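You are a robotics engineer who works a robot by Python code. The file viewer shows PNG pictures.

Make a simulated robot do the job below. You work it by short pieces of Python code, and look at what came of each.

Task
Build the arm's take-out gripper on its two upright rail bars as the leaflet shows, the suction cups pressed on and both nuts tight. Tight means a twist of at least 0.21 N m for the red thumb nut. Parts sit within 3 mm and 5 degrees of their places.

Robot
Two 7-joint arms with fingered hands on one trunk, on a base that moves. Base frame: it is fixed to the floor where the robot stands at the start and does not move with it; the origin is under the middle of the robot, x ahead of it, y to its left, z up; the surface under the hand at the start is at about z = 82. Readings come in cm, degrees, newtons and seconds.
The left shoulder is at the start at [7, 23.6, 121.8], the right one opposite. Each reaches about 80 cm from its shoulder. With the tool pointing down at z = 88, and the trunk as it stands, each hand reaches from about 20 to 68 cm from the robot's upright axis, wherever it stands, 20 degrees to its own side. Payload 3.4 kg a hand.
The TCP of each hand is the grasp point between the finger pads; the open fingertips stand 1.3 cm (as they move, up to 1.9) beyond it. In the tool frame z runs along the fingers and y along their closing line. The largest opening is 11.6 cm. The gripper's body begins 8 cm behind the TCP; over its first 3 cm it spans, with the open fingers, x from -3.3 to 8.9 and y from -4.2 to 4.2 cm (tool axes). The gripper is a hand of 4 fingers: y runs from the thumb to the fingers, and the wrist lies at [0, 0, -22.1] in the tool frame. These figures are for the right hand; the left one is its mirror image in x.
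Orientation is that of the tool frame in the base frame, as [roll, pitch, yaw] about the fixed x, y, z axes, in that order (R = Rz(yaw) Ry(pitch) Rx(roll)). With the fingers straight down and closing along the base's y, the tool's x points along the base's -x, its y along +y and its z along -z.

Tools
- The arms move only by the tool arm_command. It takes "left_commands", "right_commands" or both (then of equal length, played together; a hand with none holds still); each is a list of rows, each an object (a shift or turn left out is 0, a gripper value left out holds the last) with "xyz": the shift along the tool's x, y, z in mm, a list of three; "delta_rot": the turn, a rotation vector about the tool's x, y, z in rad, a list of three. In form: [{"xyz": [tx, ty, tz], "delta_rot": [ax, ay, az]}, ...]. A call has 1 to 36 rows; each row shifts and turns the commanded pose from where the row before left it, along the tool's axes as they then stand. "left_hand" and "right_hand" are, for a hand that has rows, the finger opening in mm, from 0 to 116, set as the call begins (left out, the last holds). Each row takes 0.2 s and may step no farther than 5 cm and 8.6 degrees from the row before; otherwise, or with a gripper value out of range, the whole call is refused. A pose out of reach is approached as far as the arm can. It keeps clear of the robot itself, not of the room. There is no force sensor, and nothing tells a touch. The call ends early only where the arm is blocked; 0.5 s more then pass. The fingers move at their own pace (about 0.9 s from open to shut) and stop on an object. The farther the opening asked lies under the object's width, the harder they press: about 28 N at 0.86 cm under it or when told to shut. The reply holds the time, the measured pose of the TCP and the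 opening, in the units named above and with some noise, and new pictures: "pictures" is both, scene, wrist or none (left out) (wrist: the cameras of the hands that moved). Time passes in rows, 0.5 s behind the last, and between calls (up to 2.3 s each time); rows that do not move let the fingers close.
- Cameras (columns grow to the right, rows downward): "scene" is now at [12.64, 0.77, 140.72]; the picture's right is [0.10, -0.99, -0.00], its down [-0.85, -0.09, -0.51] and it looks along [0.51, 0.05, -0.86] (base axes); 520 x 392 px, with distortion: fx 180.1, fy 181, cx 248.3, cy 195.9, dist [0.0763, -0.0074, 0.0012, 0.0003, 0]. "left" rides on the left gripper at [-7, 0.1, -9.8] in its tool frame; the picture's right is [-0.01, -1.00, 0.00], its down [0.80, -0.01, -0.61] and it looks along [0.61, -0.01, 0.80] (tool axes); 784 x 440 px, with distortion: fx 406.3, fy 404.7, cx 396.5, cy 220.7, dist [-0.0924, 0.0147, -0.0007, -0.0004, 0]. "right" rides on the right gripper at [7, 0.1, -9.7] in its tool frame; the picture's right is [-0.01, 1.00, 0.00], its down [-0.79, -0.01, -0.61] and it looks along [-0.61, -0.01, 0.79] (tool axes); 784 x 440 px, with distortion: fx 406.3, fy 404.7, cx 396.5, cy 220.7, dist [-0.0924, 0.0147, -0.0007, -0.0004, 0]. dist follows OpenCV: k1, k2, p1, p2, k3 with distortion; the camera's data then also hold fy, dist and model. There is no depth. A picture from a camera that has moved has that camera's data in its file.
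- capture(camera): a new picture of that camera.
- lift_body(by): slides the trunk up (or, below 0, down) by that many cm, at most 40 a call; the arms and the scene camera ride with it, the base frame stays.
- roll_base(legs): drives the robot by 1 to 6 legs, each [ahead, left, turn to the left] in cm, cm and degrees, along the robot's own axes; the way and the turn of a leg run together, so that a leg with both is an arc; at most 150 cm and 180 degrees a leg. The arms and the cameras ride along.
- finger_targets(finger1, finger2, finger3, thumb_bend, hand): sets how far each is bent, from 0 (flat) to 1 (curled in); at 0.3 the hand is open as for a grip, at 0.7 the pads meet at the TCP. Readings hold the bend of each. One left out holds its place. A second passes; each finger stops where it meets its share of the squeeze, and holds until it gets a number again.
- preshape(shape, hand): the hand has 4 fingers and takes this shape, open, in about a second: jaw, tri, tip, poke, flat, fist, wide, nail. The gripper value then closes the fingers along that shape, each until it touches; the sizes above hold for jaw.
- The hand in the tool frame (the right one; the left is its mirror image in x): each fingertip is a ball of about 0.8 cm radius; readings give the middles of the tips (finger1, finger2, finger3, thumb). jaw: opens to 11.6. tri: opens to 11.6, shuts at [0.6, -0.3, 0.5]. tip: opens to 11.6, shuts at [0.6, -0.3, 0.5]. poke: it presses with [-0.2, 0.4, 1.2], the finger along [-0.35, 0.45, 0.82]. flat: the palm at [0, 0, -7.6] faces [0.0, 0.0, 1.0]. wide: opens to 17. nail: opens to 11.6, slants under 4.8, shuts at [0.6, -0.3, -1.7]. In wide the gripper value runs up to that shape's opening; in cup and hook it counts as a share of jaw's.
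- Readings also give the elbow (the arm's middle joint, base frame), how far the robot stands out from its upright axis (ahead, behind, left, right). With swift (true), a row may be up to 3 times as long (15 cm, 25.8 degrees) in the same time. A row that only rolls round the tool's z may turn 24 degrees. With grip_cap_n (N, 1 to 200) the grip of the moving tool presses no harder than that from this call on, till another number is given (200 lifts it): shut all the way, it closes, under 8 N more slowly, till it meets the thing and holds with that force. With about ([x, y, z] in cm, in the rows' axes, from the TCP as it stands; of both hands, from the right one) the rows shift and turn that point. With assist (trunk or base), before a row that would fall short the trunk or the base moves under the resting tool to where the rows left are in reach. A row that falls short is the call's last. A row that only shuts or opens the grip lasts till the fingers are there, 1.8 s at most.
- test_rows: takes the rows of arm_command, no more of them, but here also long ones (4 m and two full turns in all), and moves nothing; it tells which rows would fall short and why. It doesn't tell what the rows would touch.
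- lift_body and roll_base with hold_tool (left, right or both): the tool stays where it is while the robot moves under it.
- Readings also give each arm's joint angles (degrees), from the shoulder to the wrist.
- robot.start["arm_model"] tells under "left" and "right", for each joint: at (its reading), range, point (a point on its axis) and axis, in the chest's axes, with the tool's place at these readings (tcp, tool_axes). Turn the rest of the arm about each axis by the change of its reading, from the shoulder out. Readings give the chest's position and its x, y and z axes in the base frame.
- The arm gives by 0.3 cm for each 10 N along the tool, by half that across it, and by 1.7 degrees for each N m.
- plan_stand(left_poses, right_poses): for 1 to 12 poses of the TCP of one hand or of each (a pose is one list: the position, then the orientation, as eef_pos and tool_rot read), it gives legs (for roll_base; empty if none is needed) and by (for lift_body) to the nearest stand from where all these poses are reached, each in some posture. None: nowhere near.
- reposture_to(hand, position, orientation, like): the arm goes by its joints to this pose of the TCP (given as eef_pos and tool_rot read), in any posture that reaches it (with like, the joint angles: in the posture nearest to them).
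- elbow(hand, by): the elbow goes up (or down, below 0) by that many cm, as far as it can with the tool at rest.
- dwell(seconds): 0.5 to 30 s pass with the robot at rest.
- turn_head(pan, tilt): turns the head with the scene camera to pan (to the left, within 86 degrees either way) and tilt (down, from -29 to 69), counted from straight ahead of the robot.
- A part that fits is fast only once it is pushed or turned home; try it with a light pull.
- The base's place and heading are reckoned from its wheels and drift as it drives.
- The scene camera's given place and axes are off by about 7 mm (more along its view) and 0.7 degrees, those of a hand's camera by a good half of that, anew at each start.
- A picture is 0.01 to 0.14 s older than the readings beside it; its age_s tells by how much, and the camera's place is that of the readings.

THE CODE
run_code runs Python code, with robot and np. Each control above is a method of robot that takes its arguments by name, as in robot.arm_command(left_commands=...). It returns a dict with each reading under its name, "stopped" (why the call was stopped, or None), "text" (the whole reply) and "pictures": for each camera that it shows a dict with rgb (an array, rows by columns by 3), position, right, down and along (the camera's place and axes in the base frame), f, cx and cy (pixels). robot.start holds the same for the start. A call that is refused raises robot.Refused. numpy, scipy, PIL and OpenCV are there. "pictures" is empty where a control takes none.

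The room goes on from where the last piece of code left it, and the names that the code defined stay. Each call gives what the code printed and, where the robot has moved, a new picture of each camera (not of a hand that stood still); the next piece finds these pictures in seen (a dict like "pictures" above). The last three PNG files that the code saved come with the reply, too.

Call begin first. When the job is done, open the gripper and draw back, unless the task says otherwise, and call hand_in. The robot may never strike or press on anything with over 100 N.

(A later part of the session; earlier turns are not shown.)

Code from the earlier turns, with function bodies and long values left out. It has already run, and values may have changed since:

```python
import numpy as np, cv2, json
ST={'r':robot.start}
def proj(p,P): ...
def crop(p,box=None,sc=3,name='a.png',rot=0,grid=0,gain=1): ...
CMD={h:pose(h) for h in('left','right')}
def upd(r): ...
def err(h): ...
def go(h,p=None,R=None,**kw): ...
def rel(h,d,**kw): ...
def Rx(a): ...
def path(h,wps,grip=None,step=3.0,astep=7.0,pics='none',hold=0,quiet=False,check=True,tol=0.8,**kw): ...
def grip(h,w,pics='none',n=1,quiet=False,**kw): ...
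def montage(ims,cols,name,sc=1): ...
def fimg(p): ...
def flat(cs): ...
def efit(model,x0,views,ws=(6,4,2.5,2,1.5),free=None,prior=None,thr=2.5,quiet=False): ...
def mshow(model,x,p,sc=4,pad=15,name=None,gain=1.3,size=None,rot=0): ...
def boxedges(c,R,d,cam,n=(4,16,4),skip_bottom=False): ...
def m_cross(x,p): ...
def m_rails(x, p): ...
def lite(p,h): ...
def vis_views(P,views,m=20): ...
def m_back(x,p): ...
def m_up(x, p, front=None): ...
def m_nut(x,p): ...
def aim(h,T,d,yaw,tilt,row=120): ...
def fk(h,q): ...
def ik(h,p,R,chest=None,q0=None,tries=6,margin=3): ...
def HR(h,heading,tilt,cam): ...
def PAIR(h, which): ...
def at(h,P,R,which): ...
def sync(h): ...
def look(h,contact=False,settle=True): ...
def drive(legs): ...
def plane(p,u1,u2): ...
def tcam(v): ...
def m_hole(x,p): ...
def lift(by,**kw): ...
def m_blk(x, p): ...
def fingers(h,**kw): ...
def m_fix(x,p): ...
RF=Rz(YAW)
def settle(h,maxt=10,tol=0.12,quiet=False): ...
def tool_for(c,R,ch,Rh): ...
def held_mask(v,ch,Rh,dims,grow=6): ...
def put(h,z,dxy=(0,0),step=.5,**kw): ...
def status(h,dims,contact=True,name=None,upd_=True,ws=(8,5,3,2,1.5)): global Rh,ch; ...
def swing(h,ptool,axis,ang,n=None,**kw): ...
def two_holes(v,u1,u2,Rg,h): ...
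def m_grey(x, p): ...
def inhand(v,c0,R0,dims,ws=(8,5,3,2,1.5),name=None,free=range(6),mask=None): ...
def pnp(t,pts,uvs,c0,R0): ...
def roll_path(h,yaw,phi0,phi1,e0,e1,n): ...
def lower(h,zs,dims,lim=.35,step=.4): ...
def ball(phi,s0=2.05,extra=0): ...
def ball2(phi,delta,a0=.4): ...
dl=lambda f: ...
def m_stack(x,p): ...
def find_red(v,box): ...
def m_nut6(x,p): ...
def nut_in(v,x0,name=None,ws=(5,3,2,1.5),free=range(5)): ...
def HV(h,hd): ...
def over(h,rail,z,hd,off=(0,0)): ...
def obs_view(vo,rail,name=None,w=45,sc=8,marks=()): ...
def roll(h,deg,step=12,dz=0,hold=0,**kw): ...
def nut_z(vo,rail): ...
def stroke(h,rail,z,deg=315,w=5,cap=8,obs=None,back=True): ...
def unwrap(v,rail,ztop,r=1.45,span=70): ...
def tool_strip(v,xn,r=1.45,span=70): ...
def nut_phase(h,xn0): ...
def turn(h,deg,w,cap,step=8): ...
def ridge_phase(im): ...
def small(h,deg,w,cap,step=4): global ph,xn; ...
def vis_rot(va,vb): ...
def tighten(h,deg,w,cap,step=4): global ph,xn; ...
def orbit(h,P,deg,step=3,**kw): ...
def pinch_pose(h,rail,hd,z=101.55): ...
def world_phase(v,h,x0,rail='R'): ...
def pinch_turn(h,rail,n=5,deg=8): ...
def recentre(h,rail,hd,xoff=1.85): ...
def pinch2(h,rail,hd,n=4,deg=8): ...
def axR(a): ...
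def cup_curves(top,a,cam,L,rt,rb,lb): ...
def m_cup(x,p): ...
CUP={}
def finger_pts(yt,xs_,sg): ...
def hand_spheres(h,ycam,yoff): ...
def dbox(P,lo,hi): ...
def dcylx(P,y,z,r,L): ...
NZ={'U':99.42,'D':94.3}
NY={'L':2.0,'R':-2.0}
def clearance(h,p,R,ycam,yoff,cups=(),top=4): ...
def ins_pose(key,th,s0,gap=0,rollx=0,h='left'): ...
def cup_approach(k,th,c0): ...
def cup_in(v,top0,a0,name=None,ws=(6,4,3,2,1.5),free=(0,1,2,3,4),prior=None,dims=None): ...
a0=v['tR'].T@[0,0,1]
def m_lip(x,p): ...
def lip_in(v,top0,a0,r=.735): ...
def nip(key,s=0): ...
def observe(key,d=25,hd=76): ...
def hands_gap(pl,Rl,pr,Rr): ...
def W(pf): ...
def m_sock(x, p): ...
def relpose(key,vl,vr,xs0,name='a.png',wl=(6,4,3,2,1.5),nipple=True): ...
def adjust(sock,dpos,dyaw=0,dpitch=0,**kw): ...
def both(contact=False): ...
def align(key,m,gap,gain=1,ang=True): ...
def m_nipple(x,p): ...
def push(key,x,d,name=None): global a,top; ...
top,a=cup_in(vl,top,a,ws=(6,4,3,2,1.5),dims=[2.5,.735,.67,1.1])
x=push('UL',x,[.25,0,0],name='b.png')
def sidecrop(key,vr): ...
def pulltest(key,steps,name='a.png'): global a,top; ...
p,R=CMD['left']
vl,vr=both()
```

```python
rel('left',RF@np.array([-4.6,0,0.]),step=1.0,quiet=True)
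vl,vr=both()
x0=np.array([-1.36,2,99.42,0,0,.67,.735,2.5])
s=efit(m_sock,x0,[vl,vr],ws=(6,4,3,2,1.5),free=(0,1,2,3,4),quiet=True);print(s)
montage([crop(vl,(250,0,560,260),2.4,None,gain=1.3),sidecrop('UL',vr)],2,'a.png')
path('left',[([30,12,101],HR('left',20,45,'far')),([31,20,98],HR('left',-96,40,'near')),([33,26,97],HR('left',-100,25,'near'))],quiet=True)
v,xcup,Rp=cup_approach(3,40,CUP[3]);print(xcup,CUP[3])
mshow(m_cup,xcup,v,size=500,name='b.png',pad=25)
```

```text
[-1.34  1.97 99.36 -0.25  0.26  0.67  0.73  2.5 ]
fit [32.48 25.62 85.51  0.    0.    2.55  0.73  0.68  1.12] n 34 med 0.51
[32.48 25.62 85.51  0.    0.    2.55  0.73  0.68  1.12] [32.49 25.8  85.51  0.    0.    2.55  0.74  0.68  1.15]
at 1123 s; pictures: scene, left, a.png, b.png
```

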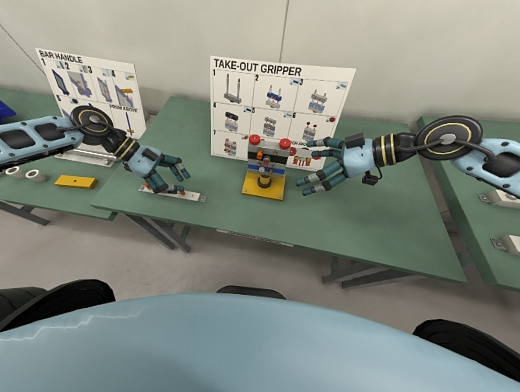

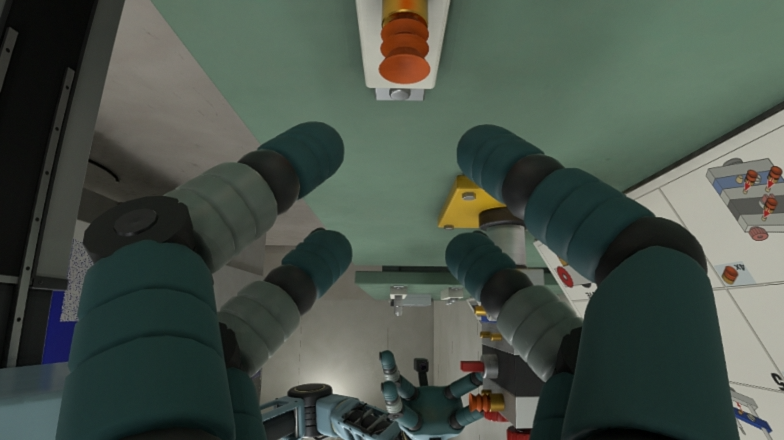

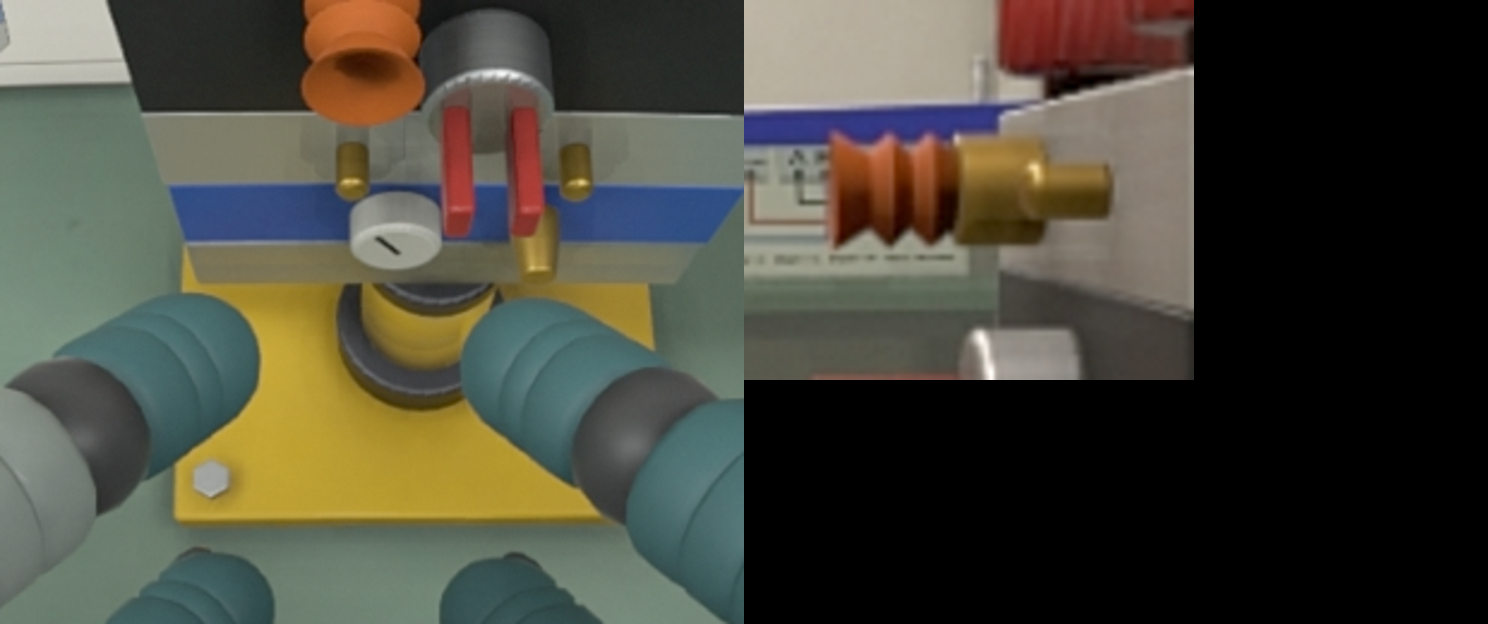

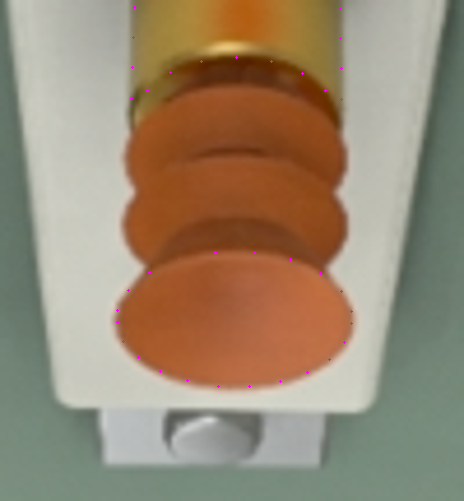

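```python
def cup_down(xcup,Rp):
    global top,a,a0
    c=xcup[:2]
    go('left',at('left',np.r_[c,86.3],Rp,'cam'),Rp,quiet=True,step=1)
    go('left',at('left',np.r_[c,84.7],Rp,'cam'),Rp,quiet=True,step=.6)
    v=look('left');a0=v['tR'].T@[0,0,1]
    top0=v['tR'].T@(np.r_[c,85.51]-v['tp']) if 'tp' in v else PAIR('left','cam')+a0*.81
    top,off=lip_in(v,top0,a0)
    return v,top,off
print(v.keys())
v,top,off=cup_down(xcup,Rp)
print(err('left'))
```

```text
dict_keys(['position', 'right', 'down', 'along', 'f', 'cx', 'cy', 'fy', 'dist', 'model', 'age_s', 'rgb', 'tp', 'tR', 'hand', 'tips', 'cmd', 'raw', 'fi'])
lip [-1.5   0.04 -0.2 ] s0 1.75 off [-0.11  0.04 -0.09] world [-0.03  0.15 -0.  ]
(array([ 0.09, -0.09,  0.11]), array([-0.17,  0.01,  0.  ]))
at 1126 s; pictures: scene, left
```

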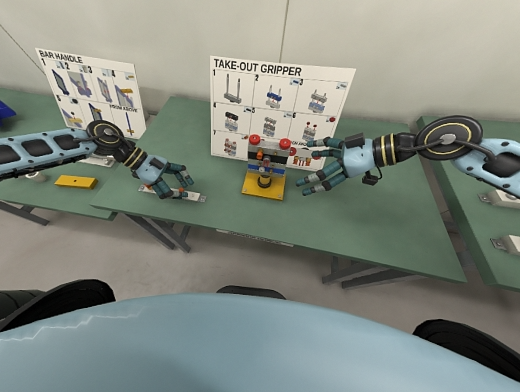

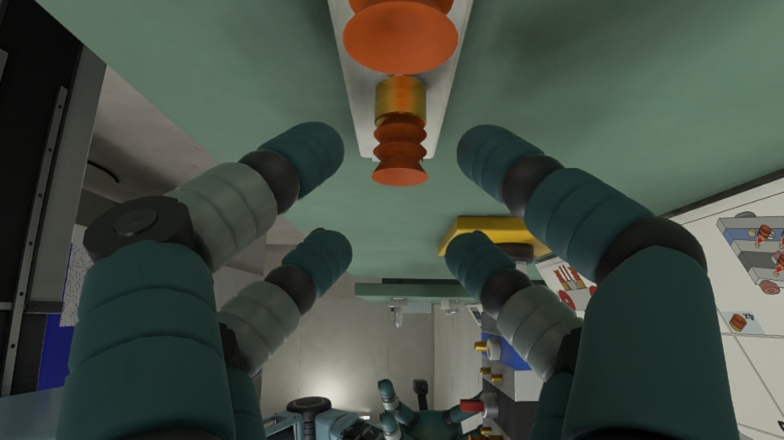

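```python
def cup_grab(v,off,dz=0):
    global top,a
    rel('left',(v['tR']@off)*[1,.8,0]+[0,0,dz],quiet=True,step=.3)
    grip('left',0,grip_cap_n=14,quiet=True);settle('left',quiet=True)
    v=look('left',contact=True);print(ST['r']['left_fingertips'],err('left'))
    top,a=cup_in(v,top,a0,dims=[2.5,.735,.67,1.1]);i1=crop(v,(310,20,500,220),2.6,None,gain=1.3)
    rel('left',[0,0,1.2],quiet=True,step=.3);rel('left',[0,0,1.2],quiet=True,step=.6)
    v=look('left');top,a=cup_in(v,top,a,dims=[2.5,.735,.67,1.1]);i2=crop(v,(310,20,500,220),2.6,None,gain=1.3)
    montage([i1,i2],2,'a.png');return v
v=cup_grab(v,off,-.1)
```

```text
[[-1.78, 1.35, 0.48], [1.92, 0.63, 0.34], [1.91, -0.66, 0.36], [-1.93, -1.13, 0.49]] (array([ 0.  , -0.12,  0.06]), array([-0.07, -0.  ,  0.  ]))
cup top [-1.62  0.03 -0.55] axis [ 0.6  -0.02 -0.8 ] theta 36.7 side -1.1 s0 1.54 axis off pinch [-0.32  0.05 -0.24]
cup top [-1.6   0.   -0.54] axis [ 0.6  -0.04 -0.8 ] theta 37.1 side -2.0 s0 1.54 axis off pinch [-0.31  0.04 -0.24]
at 1133 s; pictures: scene, left, a.png
```

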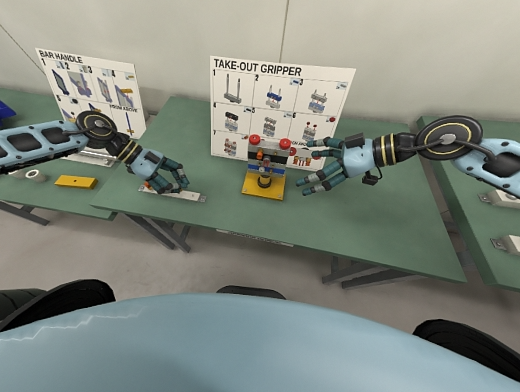

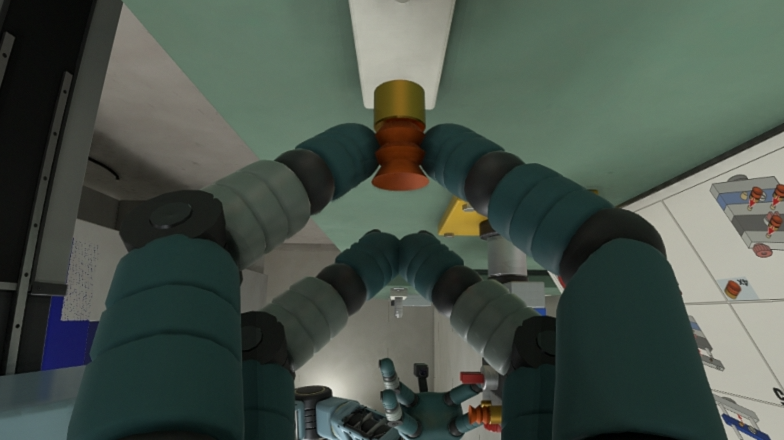

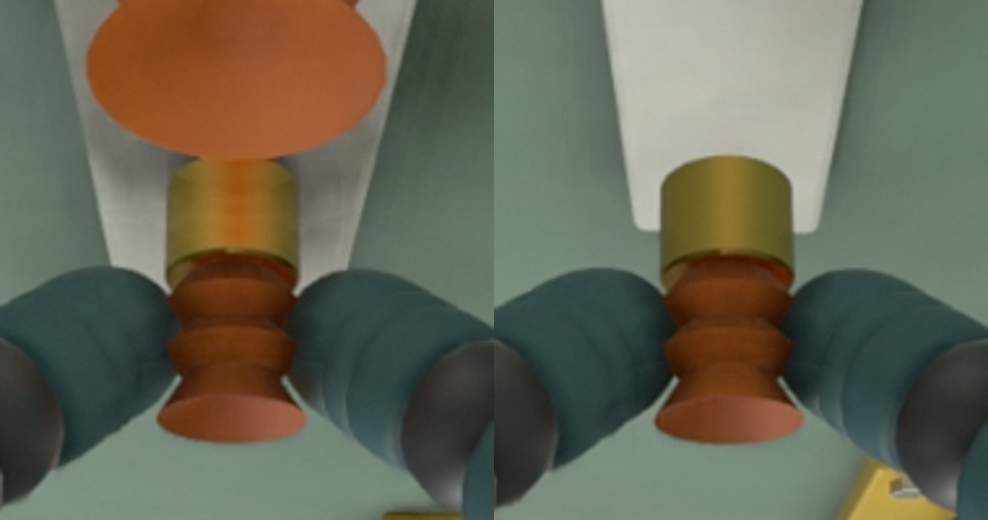

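```python
p,R=ins_pose('UR',40,1.5,0)
print(clearance('left',p,R,1.25,.6,cups=('UL',)),clearance('left',p,R,1.9,1.9,cups=('UL',)))
pr,Rr=observe('UR');print(pr,clearance('right',pr,Rr,6.6,6.6),hands_gap(p,R,pr,Rr),hands_gap(*ins_pose('UR',40,1.6,3),pr,Rr))
print(CMD['right'][0])
```

```text
[(0.38, 'UR'), (0.44, 'jaws'), (0.5, 'UL'), (0.65, 'stack')] [(0.13, 'UL'), (0.21, 'jaws'), (0.65, 'stack'), (0.86, 'nipper')]
[ 33.85 -15.43  99.17] [(8.07, 'stack'), (8.09, 'nuts'), (11.9, 'UR'), (12.82, 'jaws')] 4.8 4.4
[ 34.17 -11.66  99.02]
at 1133 s; pictures: none, as the robot has not moved
```

```python
go('right',pr,Rr,quiet=True)
path('left',[([31,20,98],HR('left',-96,40,'near')),([30,12,101],HR('left',20,45,'far')),ins_pose('UL',39,1.6,6.0),ins_pose('UR',39,1.6,5.0),ins_pose('UR',39,1.6,3.0)],quiet=True)
vl,vr=both()
top,a=cup_in(vl,top,a,dims=[2.5,.735,.67,1.1])
m=relpose('UR',vl,vr,[-4.28,-2,NZ['U']+.3,0,0,.67,.735,2.5])
```

```text
cup top [-1.65 -0.02 -0.63] axis [ 0.61 -0.03 -0.8 ] theta 37.3 side -1.5 s0 1.5 axis off pinch [-0.39  0.   -0.29]
left view : nipple [-2.13 -2.08 99.42] socket [ -4.5   -1.88 100.09] yaw 1.1 pitch -0.5  dy 0.207
right view: nipple [-2.17 -2.   99.17] socket [-4.27 -2.   99.9 ] pitch -14.0  dz 0.724 gap 2.10
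at 1141 s; pictures: scene, right, left, a.png
```

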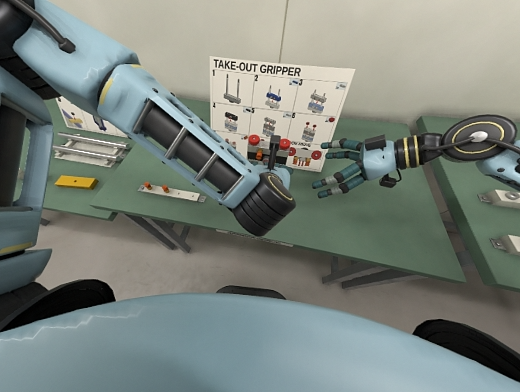

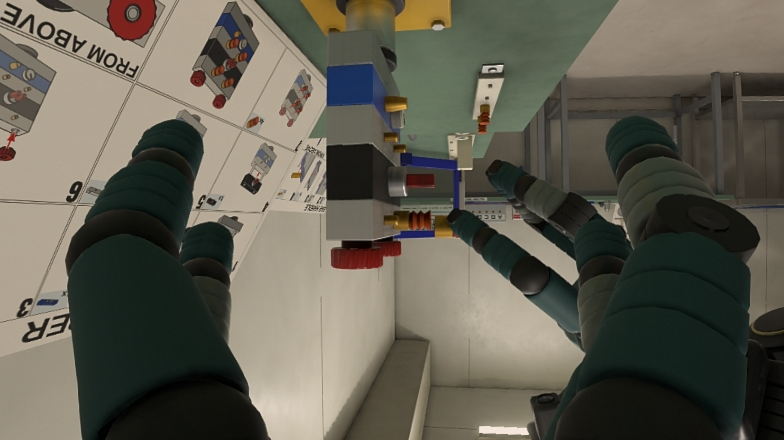

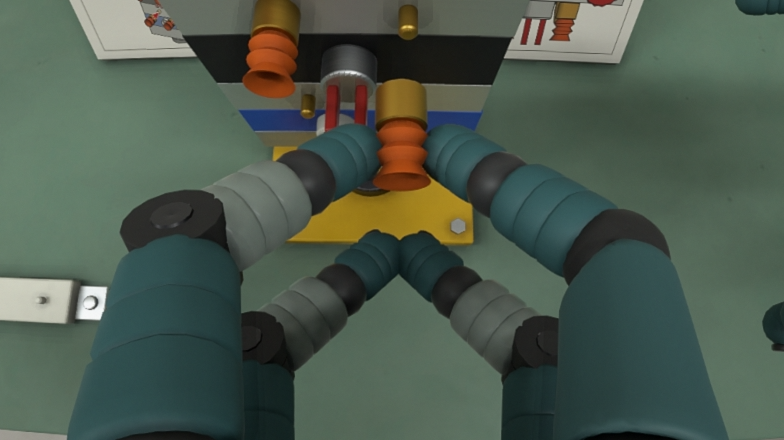

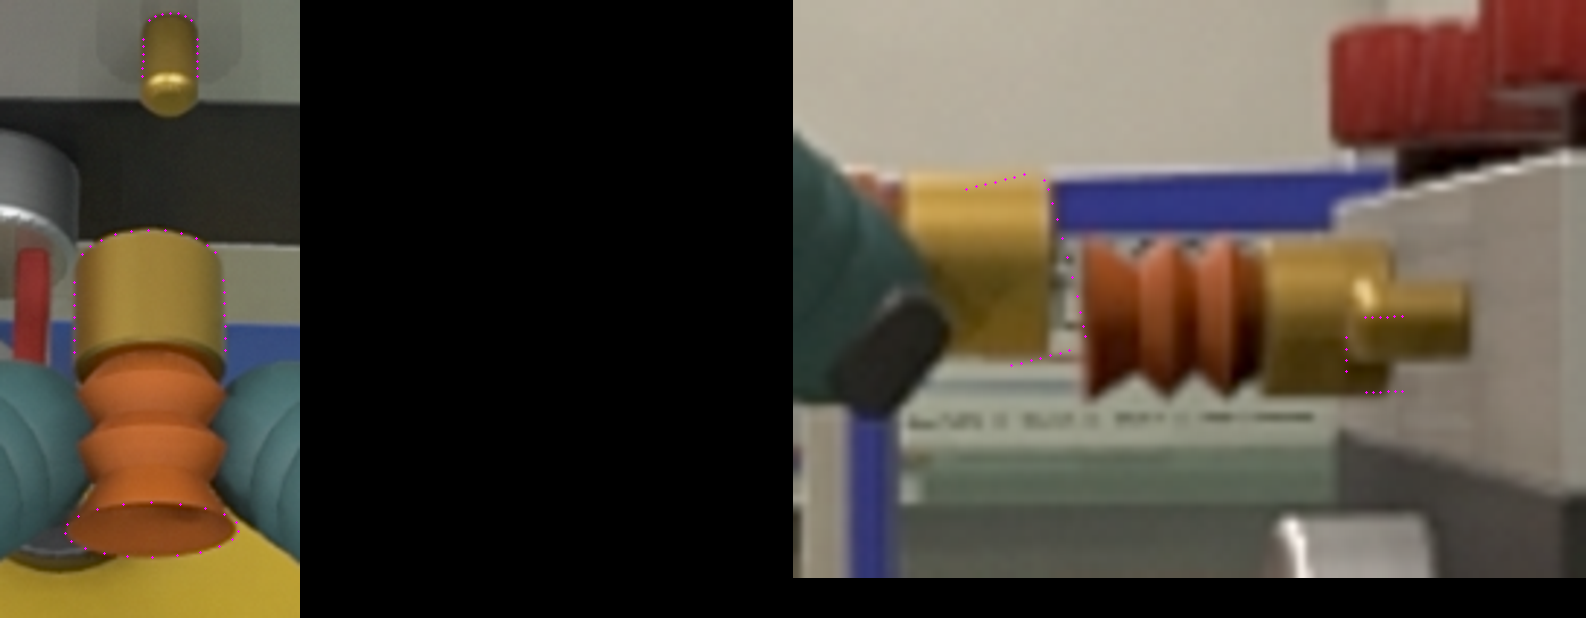

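```python
def relpose2(key,vl,vr,xs0,name='a.png',nz=None,wr=(3,2,1.5),wl=(6,4,3,2,1.5),fitn=True):
    n0=np.array([-2.17,NY[key[1]],nz or NZ[key[0]],.28])
    nl=efit(m_nipple,n0,[vl],ws=wl,free=(1,),quiet=True,prior=[.3,.3,1,1]) if fitn else n0
    nr=efit(m_nipple,n0,[vr],ws=(1.5,1.2),free=(2,),quiet=True,prior=[.1,1,.1,1])
    sr=efit(m_sock,xs0,[vr],ws=wr,free=(0,2,4),quiet=True,prior=[.3,1,.3,5,2,1,1,1])
    s0=np.array(xs0);s0[[0,2,4]]=sr[[0,2,4]]
    sl=efit(m_sock,s0,[vl],ws=(8,6,4,3,2,1.5),free=(0,1,2,3,4),quiet=True,prior=[.5,.5,.5,5,8,1,1,1])
    print('left view : nipple',nl[:3],'socket',sl[:3],'yaw %.1f pitch %.1f'%(sl[3],sl[4]),' dy %.3f'%(sl[1]-nl[1]))
    print('right view: nipple',nr[:3],'socket',sr[:3],'pitch %.1f'%sr[4],' dz %.3f gap %.2f'%(sr[2]-nr[2],nr[0]-sr[0]))
    if name:
        ims=[]
        for v_,n_,s_,rot,sz in((vl,nl,sl,0,620),(vr,nr,sr,180,800)):
            ims.append(mshow(lambda x,p:m_nipple(n_,p)+m_sock(s_,p),None,v_,size=sz,pad=22,rot=rot))
        montage(ims,2,name)
    return nl,nr,sl,sr
upd(robot.dwell(seconds=3))
vl,vr=both()
top,a=cup_in(vl,top,a,dims=[2.5,.735,.67,1.1]);print(ST['r']['left_fingertips'])
m=relpose2('UR',vl,vr,[-4.45,-1.88,99.84,0,0,.67,.735,2.5])
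p,R=ins_pose('UR',39,1.5,0);p=p-[0,0,.42]
print(clearance('left',p,R,1.25,.6,cups=('UL',)),clearance('left',p,R,1.7,1.7,cups=('UL',)))
```

```text
cup top [-1.65 -0.02 -0.64] axis [ 0.6  -0.03 -0.8 ] theta 37.2 side -1.5 s0 1.49 axis off pinch [-0.39  0.   -0.3 ]
[[-1.98, 1.17, 0.36], [1.92, 0.63, 0.34], [1.91, -0.66, 0.36], [-1.89, -1.3, 0.4]]
left view : nipple [-2.17 -2.08 99.42] socket [ -4.51  -1.87 100.1 ] yaw 1.1 pitch -0.5  dy 0.208
right view: nipple [-2.17 -2.   99.43] socket [-4.38 -1.88 99.81] pitch 0.2  dz 0.383 gap 2.21
[(0.25, 'UL'), (0.43, 'UR'), (0.44, 'jaws'), (0.52, 'nipper')] [(-0.01, 'UL'), (0.21, 'jaws'), (0.45, 'nipper'), (0.64, 'stack')]
at 1145 s; pictures: scene, a.png
```

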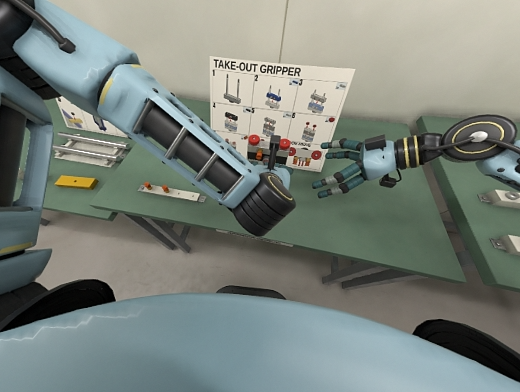

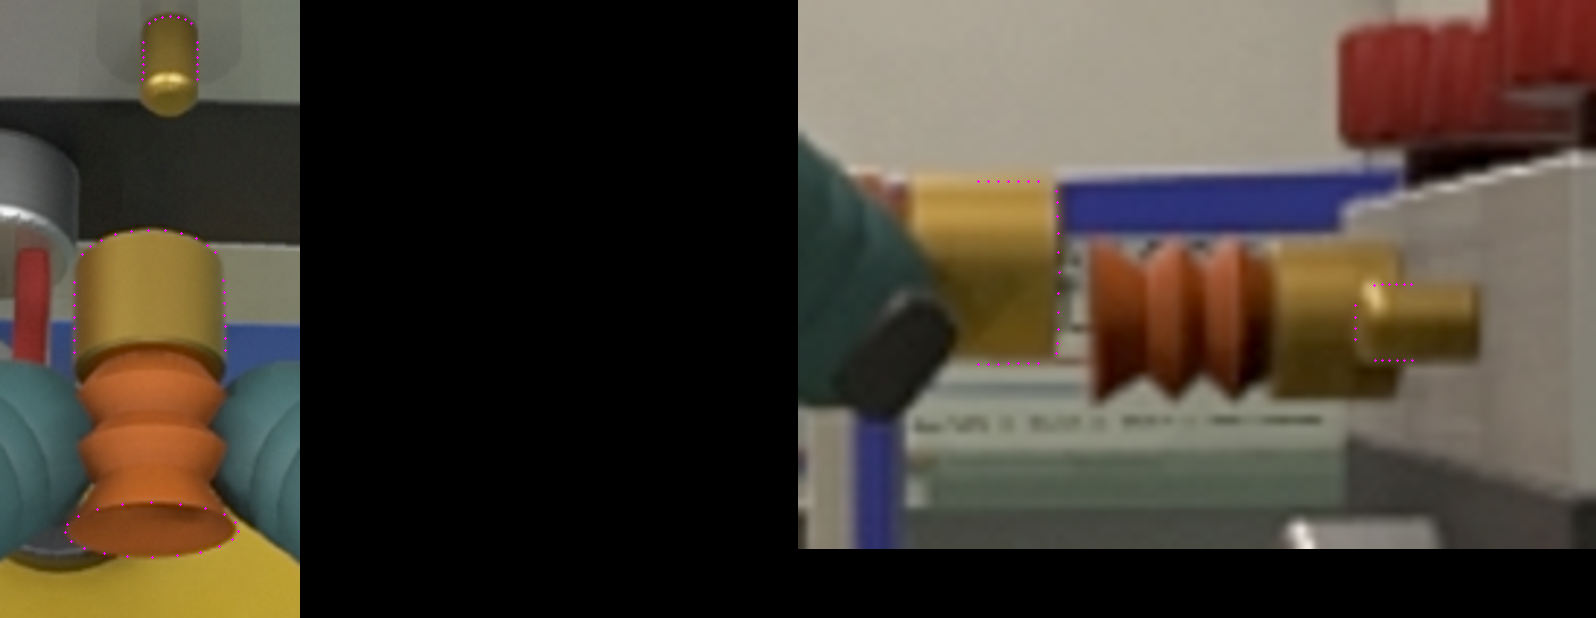

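```python
nl,nr,sl,sr=m;sr[2]+=.04
x=align('UR',(nl,nr,sl,sr),0.8);x[2]=99.43
vl,vr=both()
m=relpose2('UR',vl,vr,x)
```

```text
left view : nipple [-2.17 -2.06 99.42] socket [-3.11 -2.12 99.65] yaw -0.4 pitch -0.2  dy -0.067
right view: nipple [-2.17 -2.   99.44] socket [-2.98 -2.08 99.36] pitch -0.2  dz -0.078 gap 0.81
at 1146 s; pictures: scene, left, a.png
```

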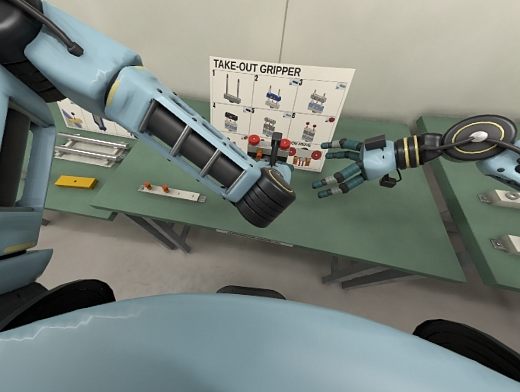

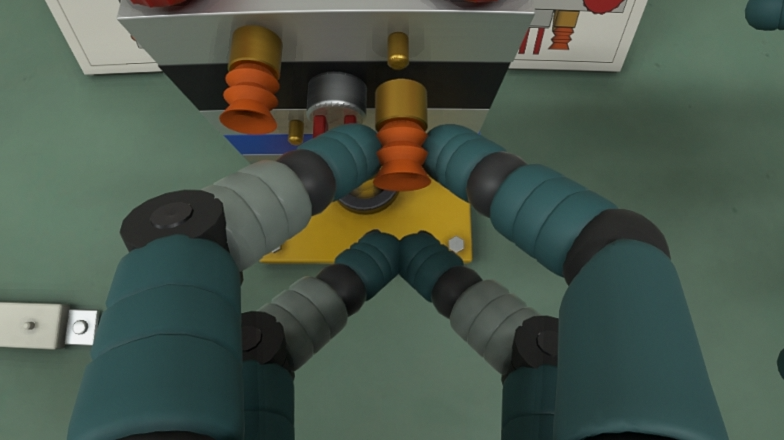

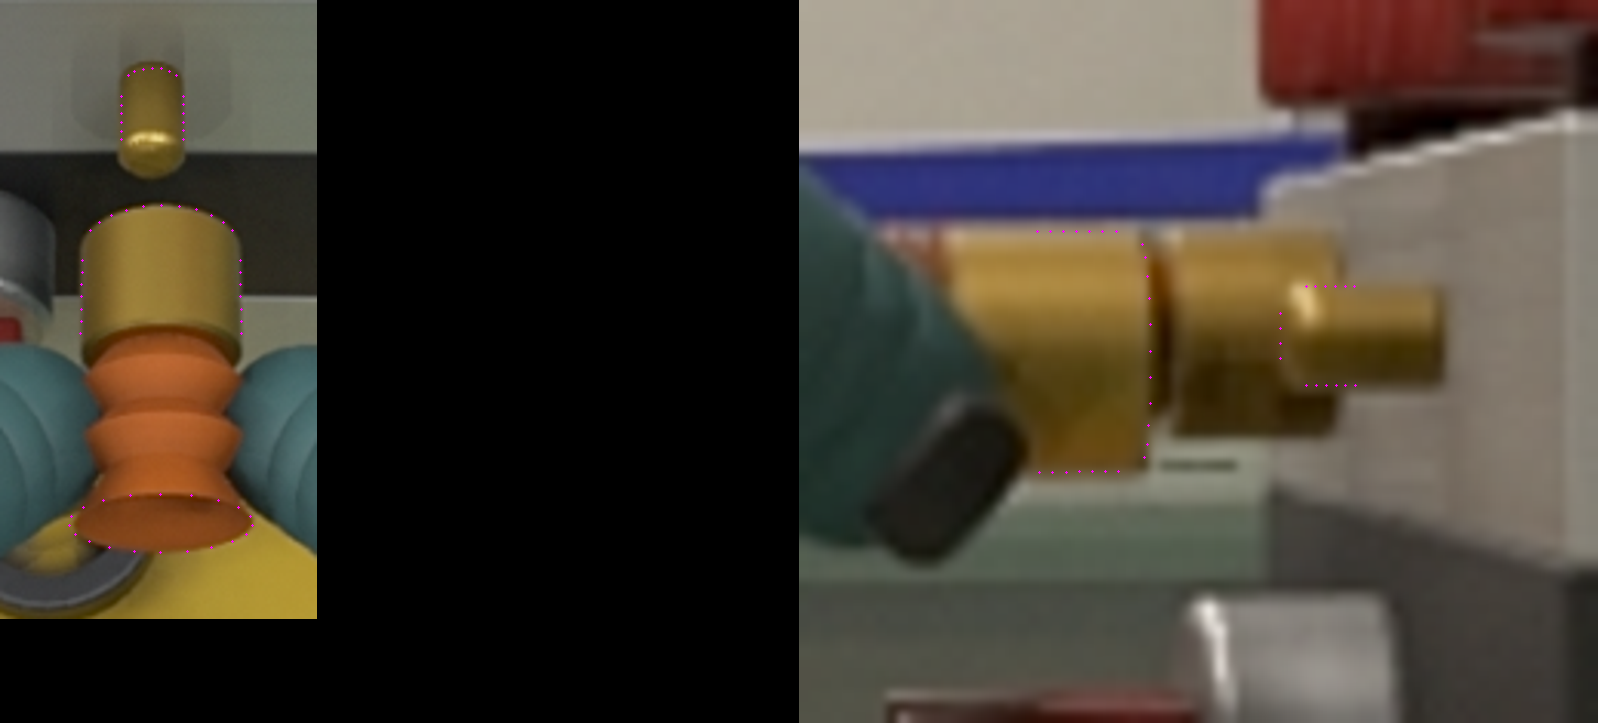

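```python
x=align('UR',m,0.25,gain=.85,ang=False);x[3:5]=0
vl,vr=both()
m=relpose2('UR',vl,vr,x,wl=(2,1.5))
```

```text
left view : nipple [-2.17 -1.98 99.42] socket [-2.6  -2.07 99.65] yaw 0.4 pitch -0.2  dy -0.091
right view: nipple [-2.17 -2.   99.43] socket [-2.52 -2.07 99.38] pitch -0.3  dz -0.053 gap 0.35
at 1148 s; pictures: scene, left, a.png
```

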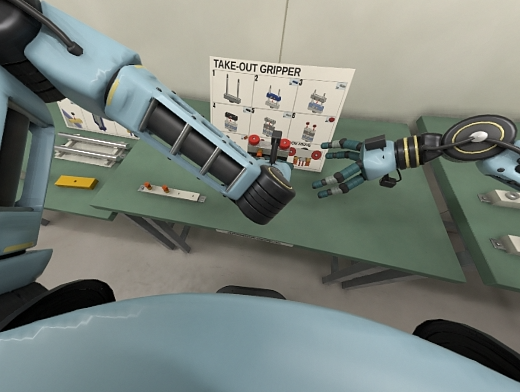

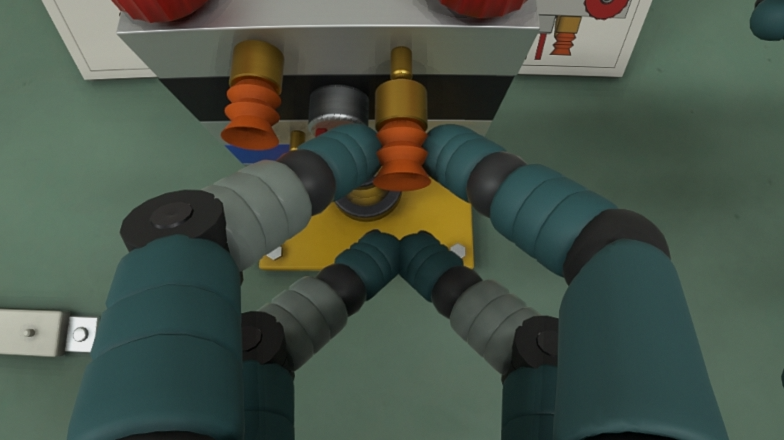

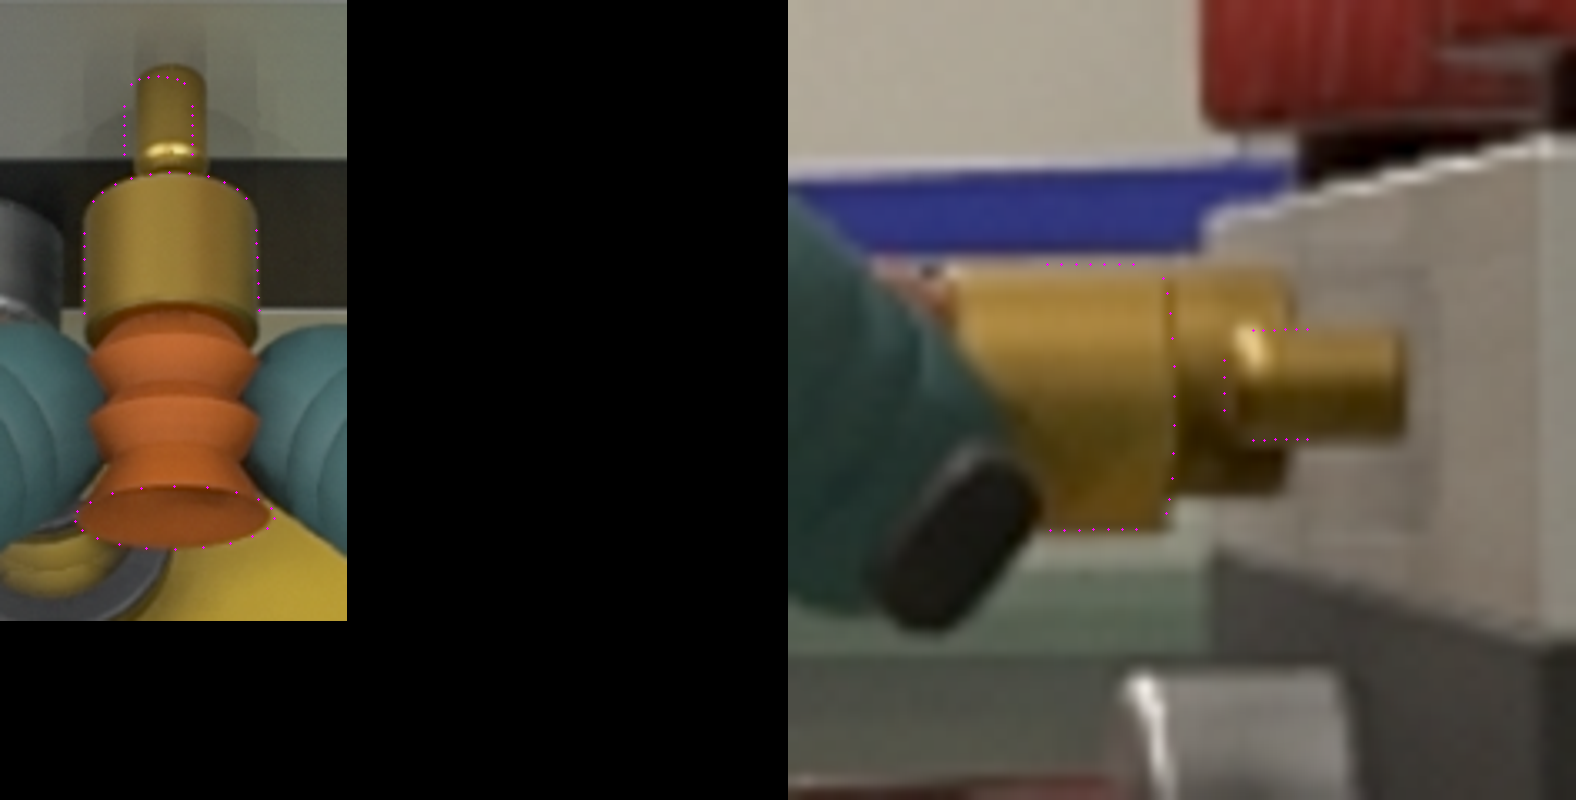

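```python
def push(key,x,d,name=None):
    global top,a
    rel('left',RF@np.array(d,float),step=.15,quiet=True,hold=1,check=False)
    vl,vr=both(contact=True);x=np.array(x);x[:3]+=d;x[0]=min(x[0],-1.34);x[3:5]=0
    sr=efit(m_sock,x,[vr],ws=(4,3,2,1.5),free=(0,2,4),quiet=True,prior=[.3,1,.15,5,1.5,1,1,1])
    print('socket end %.2f from face, z %.2f pitch %.1f | hand err'%(-1.28-sr[0],sr[2],sr[4]),RF.T@err('left')[0],end=' | ')
    top,a=cup_in(vl,top,a,ws=(4,3,2,1.5),dims=[2.5,.735,.67,1.1])
    u=proj(vr,nip(key,1.0))
    ims=[crop(vl,(300,20,500,210),3.2,None,gain=1.3),crop(vr,(u[0]-45,u[1]-38,u[0]+45,u[1]+38),8,None,gain=1.3,rot=180)]
    if name: montage(ims,2,name)
    return sr
x=np.array(m[3]);x=push('UR',x,[.2,0,.06])
x=push('UR',x,[.45,0,0],name='a.png')
```

```text
socket end 0.99 from face, z 99.47 pitch 0.2 | hand err [0.01 0.1  0.01] | cup top [-1.65 -0.03 -0.66] axis [ 0.62 -0.03 -0.79] theta 38.1 side -1.6 s0 1.49 axis off pinch [-0.41  0.   -0.32]
socket end 0.45 from face, z 99.44 pitch 0.4 | hand err [ 0.03  0.06 -0.01] | cup top [-1.65 -0.03 -0.63] axis [ 0.6  -0.03 -0.8 ] theta 37.0 side -2.0 s0 1.49 axis off pinch [-0.39  0.   -0.29]
at 1150 s; pictures: scene, left, a.png
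```

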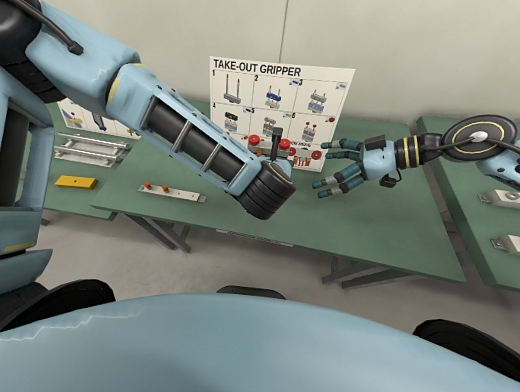

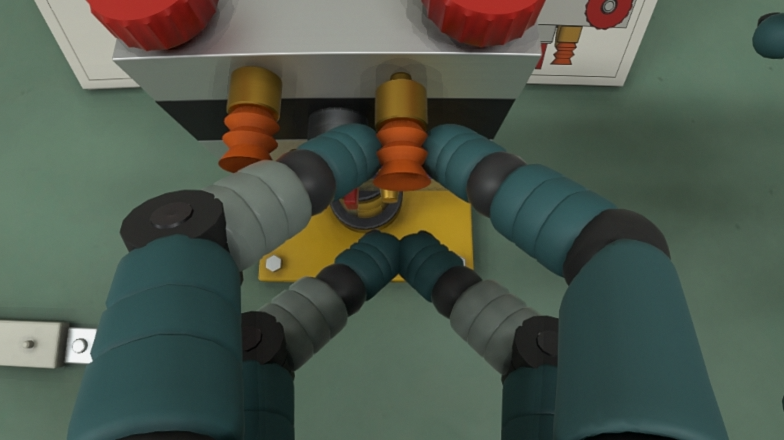

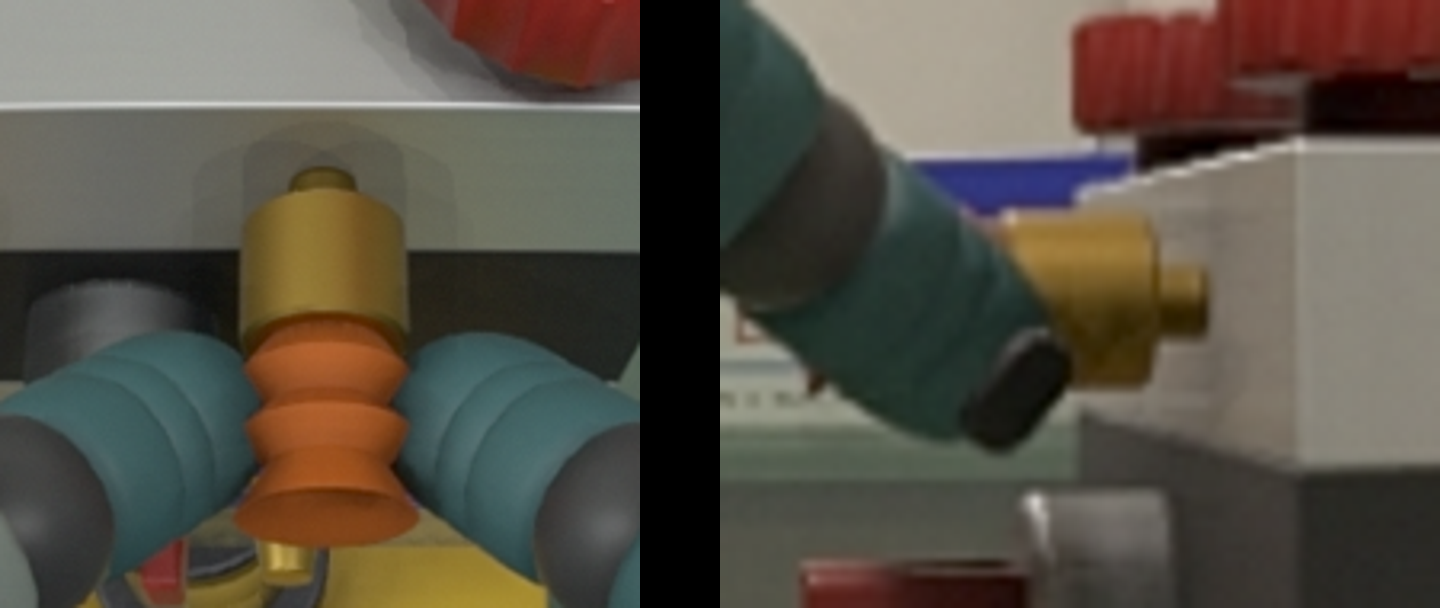

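```python
x=push('UR',x,[.4,0,0])
x=push('UR',x,[.25,0,0],name='a.png')
x=push('UR',x,[.22,0,0],name='b.png')
```

```text
socket end 0.14 from face, z 99.42 pitch 0.2 | hand err [-0.05 -0.1   0.08] | cup top [-1.65 -0.03 -0.63] axis [ 0.6  -0.03 -0.8 ] theta 36.6 side -1.7 s0 1.49 axis off pinch [-0.38  0.   -0.28]
socket end -0.00 from face, z 99.41 pitch 0.1 | hand err [-0.06 -0.19  0.05] | cup top [-1.62  0.05 -0.71] axis [ 0.6  -0.01 -0.8 ] theta 37.0 side -0.4 s0 1.41 axis off pinch [-0.4   0.05 -0.3 ]
socket end -0.01 from face, z 99.40 pitch 0.3 | hand err [-0.26 -0.03 -0.05] | cup top [-1.56 -0.01 -0.73] axis [ 0.6  -0.03 -0.8 ] theta 36.8 side -1.7 s0 1.36 axis off pinch [-0.37  0.03 -0.28]
at 1155 s; pictures: scene, left, a.png, b.png
```

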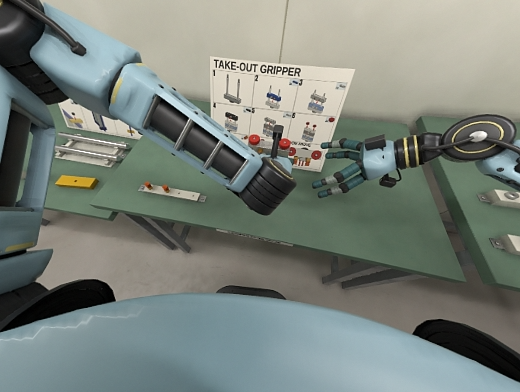

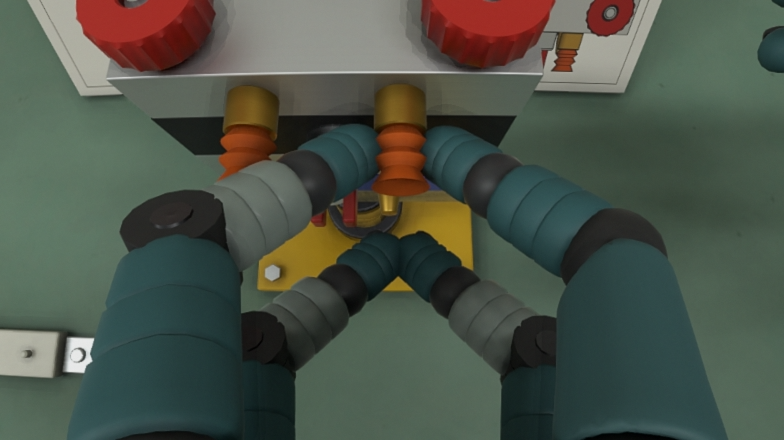

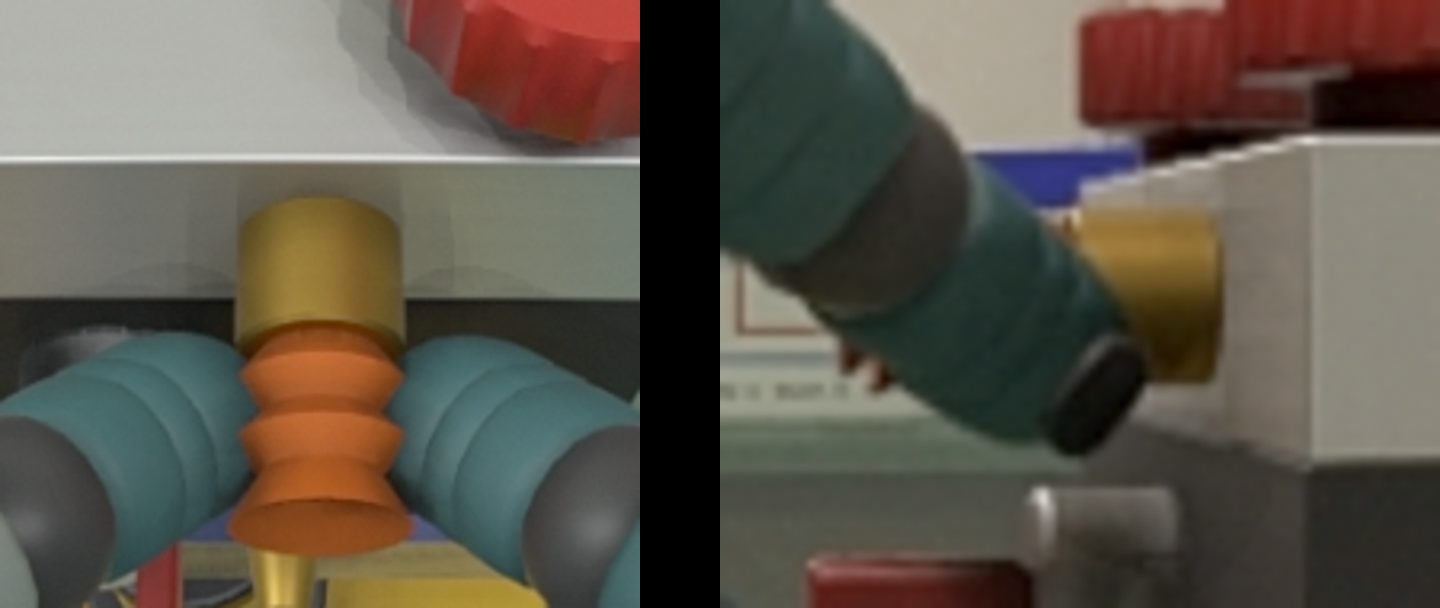

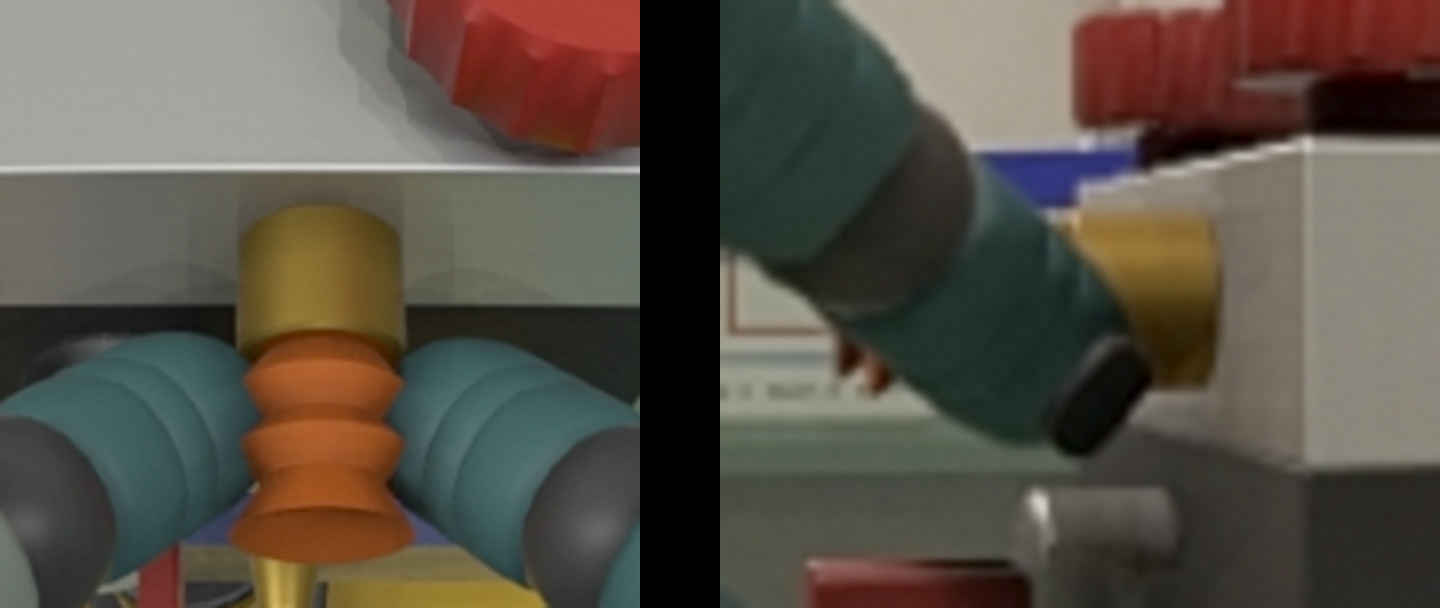

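```python
pulltest('UR',[.15,-.55,-.3])
```

```text
d 0.15 socket end -0.02 from face | hand err [-0.37 -0.03 -0.07] | cup top [-1.55 -0.01 -0.77] axis [ 0.6  -0.03 -0.8 ] theta 37.0 side -1.5 s0 1.33 axis off pinch [-0.39  0.03 -0.29]
d -0.55 socket end -0.03 from face | hand err [ 0.04 -0.13  0.01] | cup top [-1.8   0.02 -1.11] axis [ 0.54 -0.02 -0.84] theta 32.4 side -1.1 s0 1.14 axis off pinch [-0.65  0.05 -0.41]
d -0.30 socket end 0.02 from face | hand err [-0.14 -0.04  0.09] | cup top [-1.87  0.   -1.08] axis [ 0.52 -0.02 -0.85] theta 31.3 side -1.1 s0 1.18 axis off pinch [-0.68  0.03 -0.41]
at 1161 s; pictures: scene, left, a.png
```

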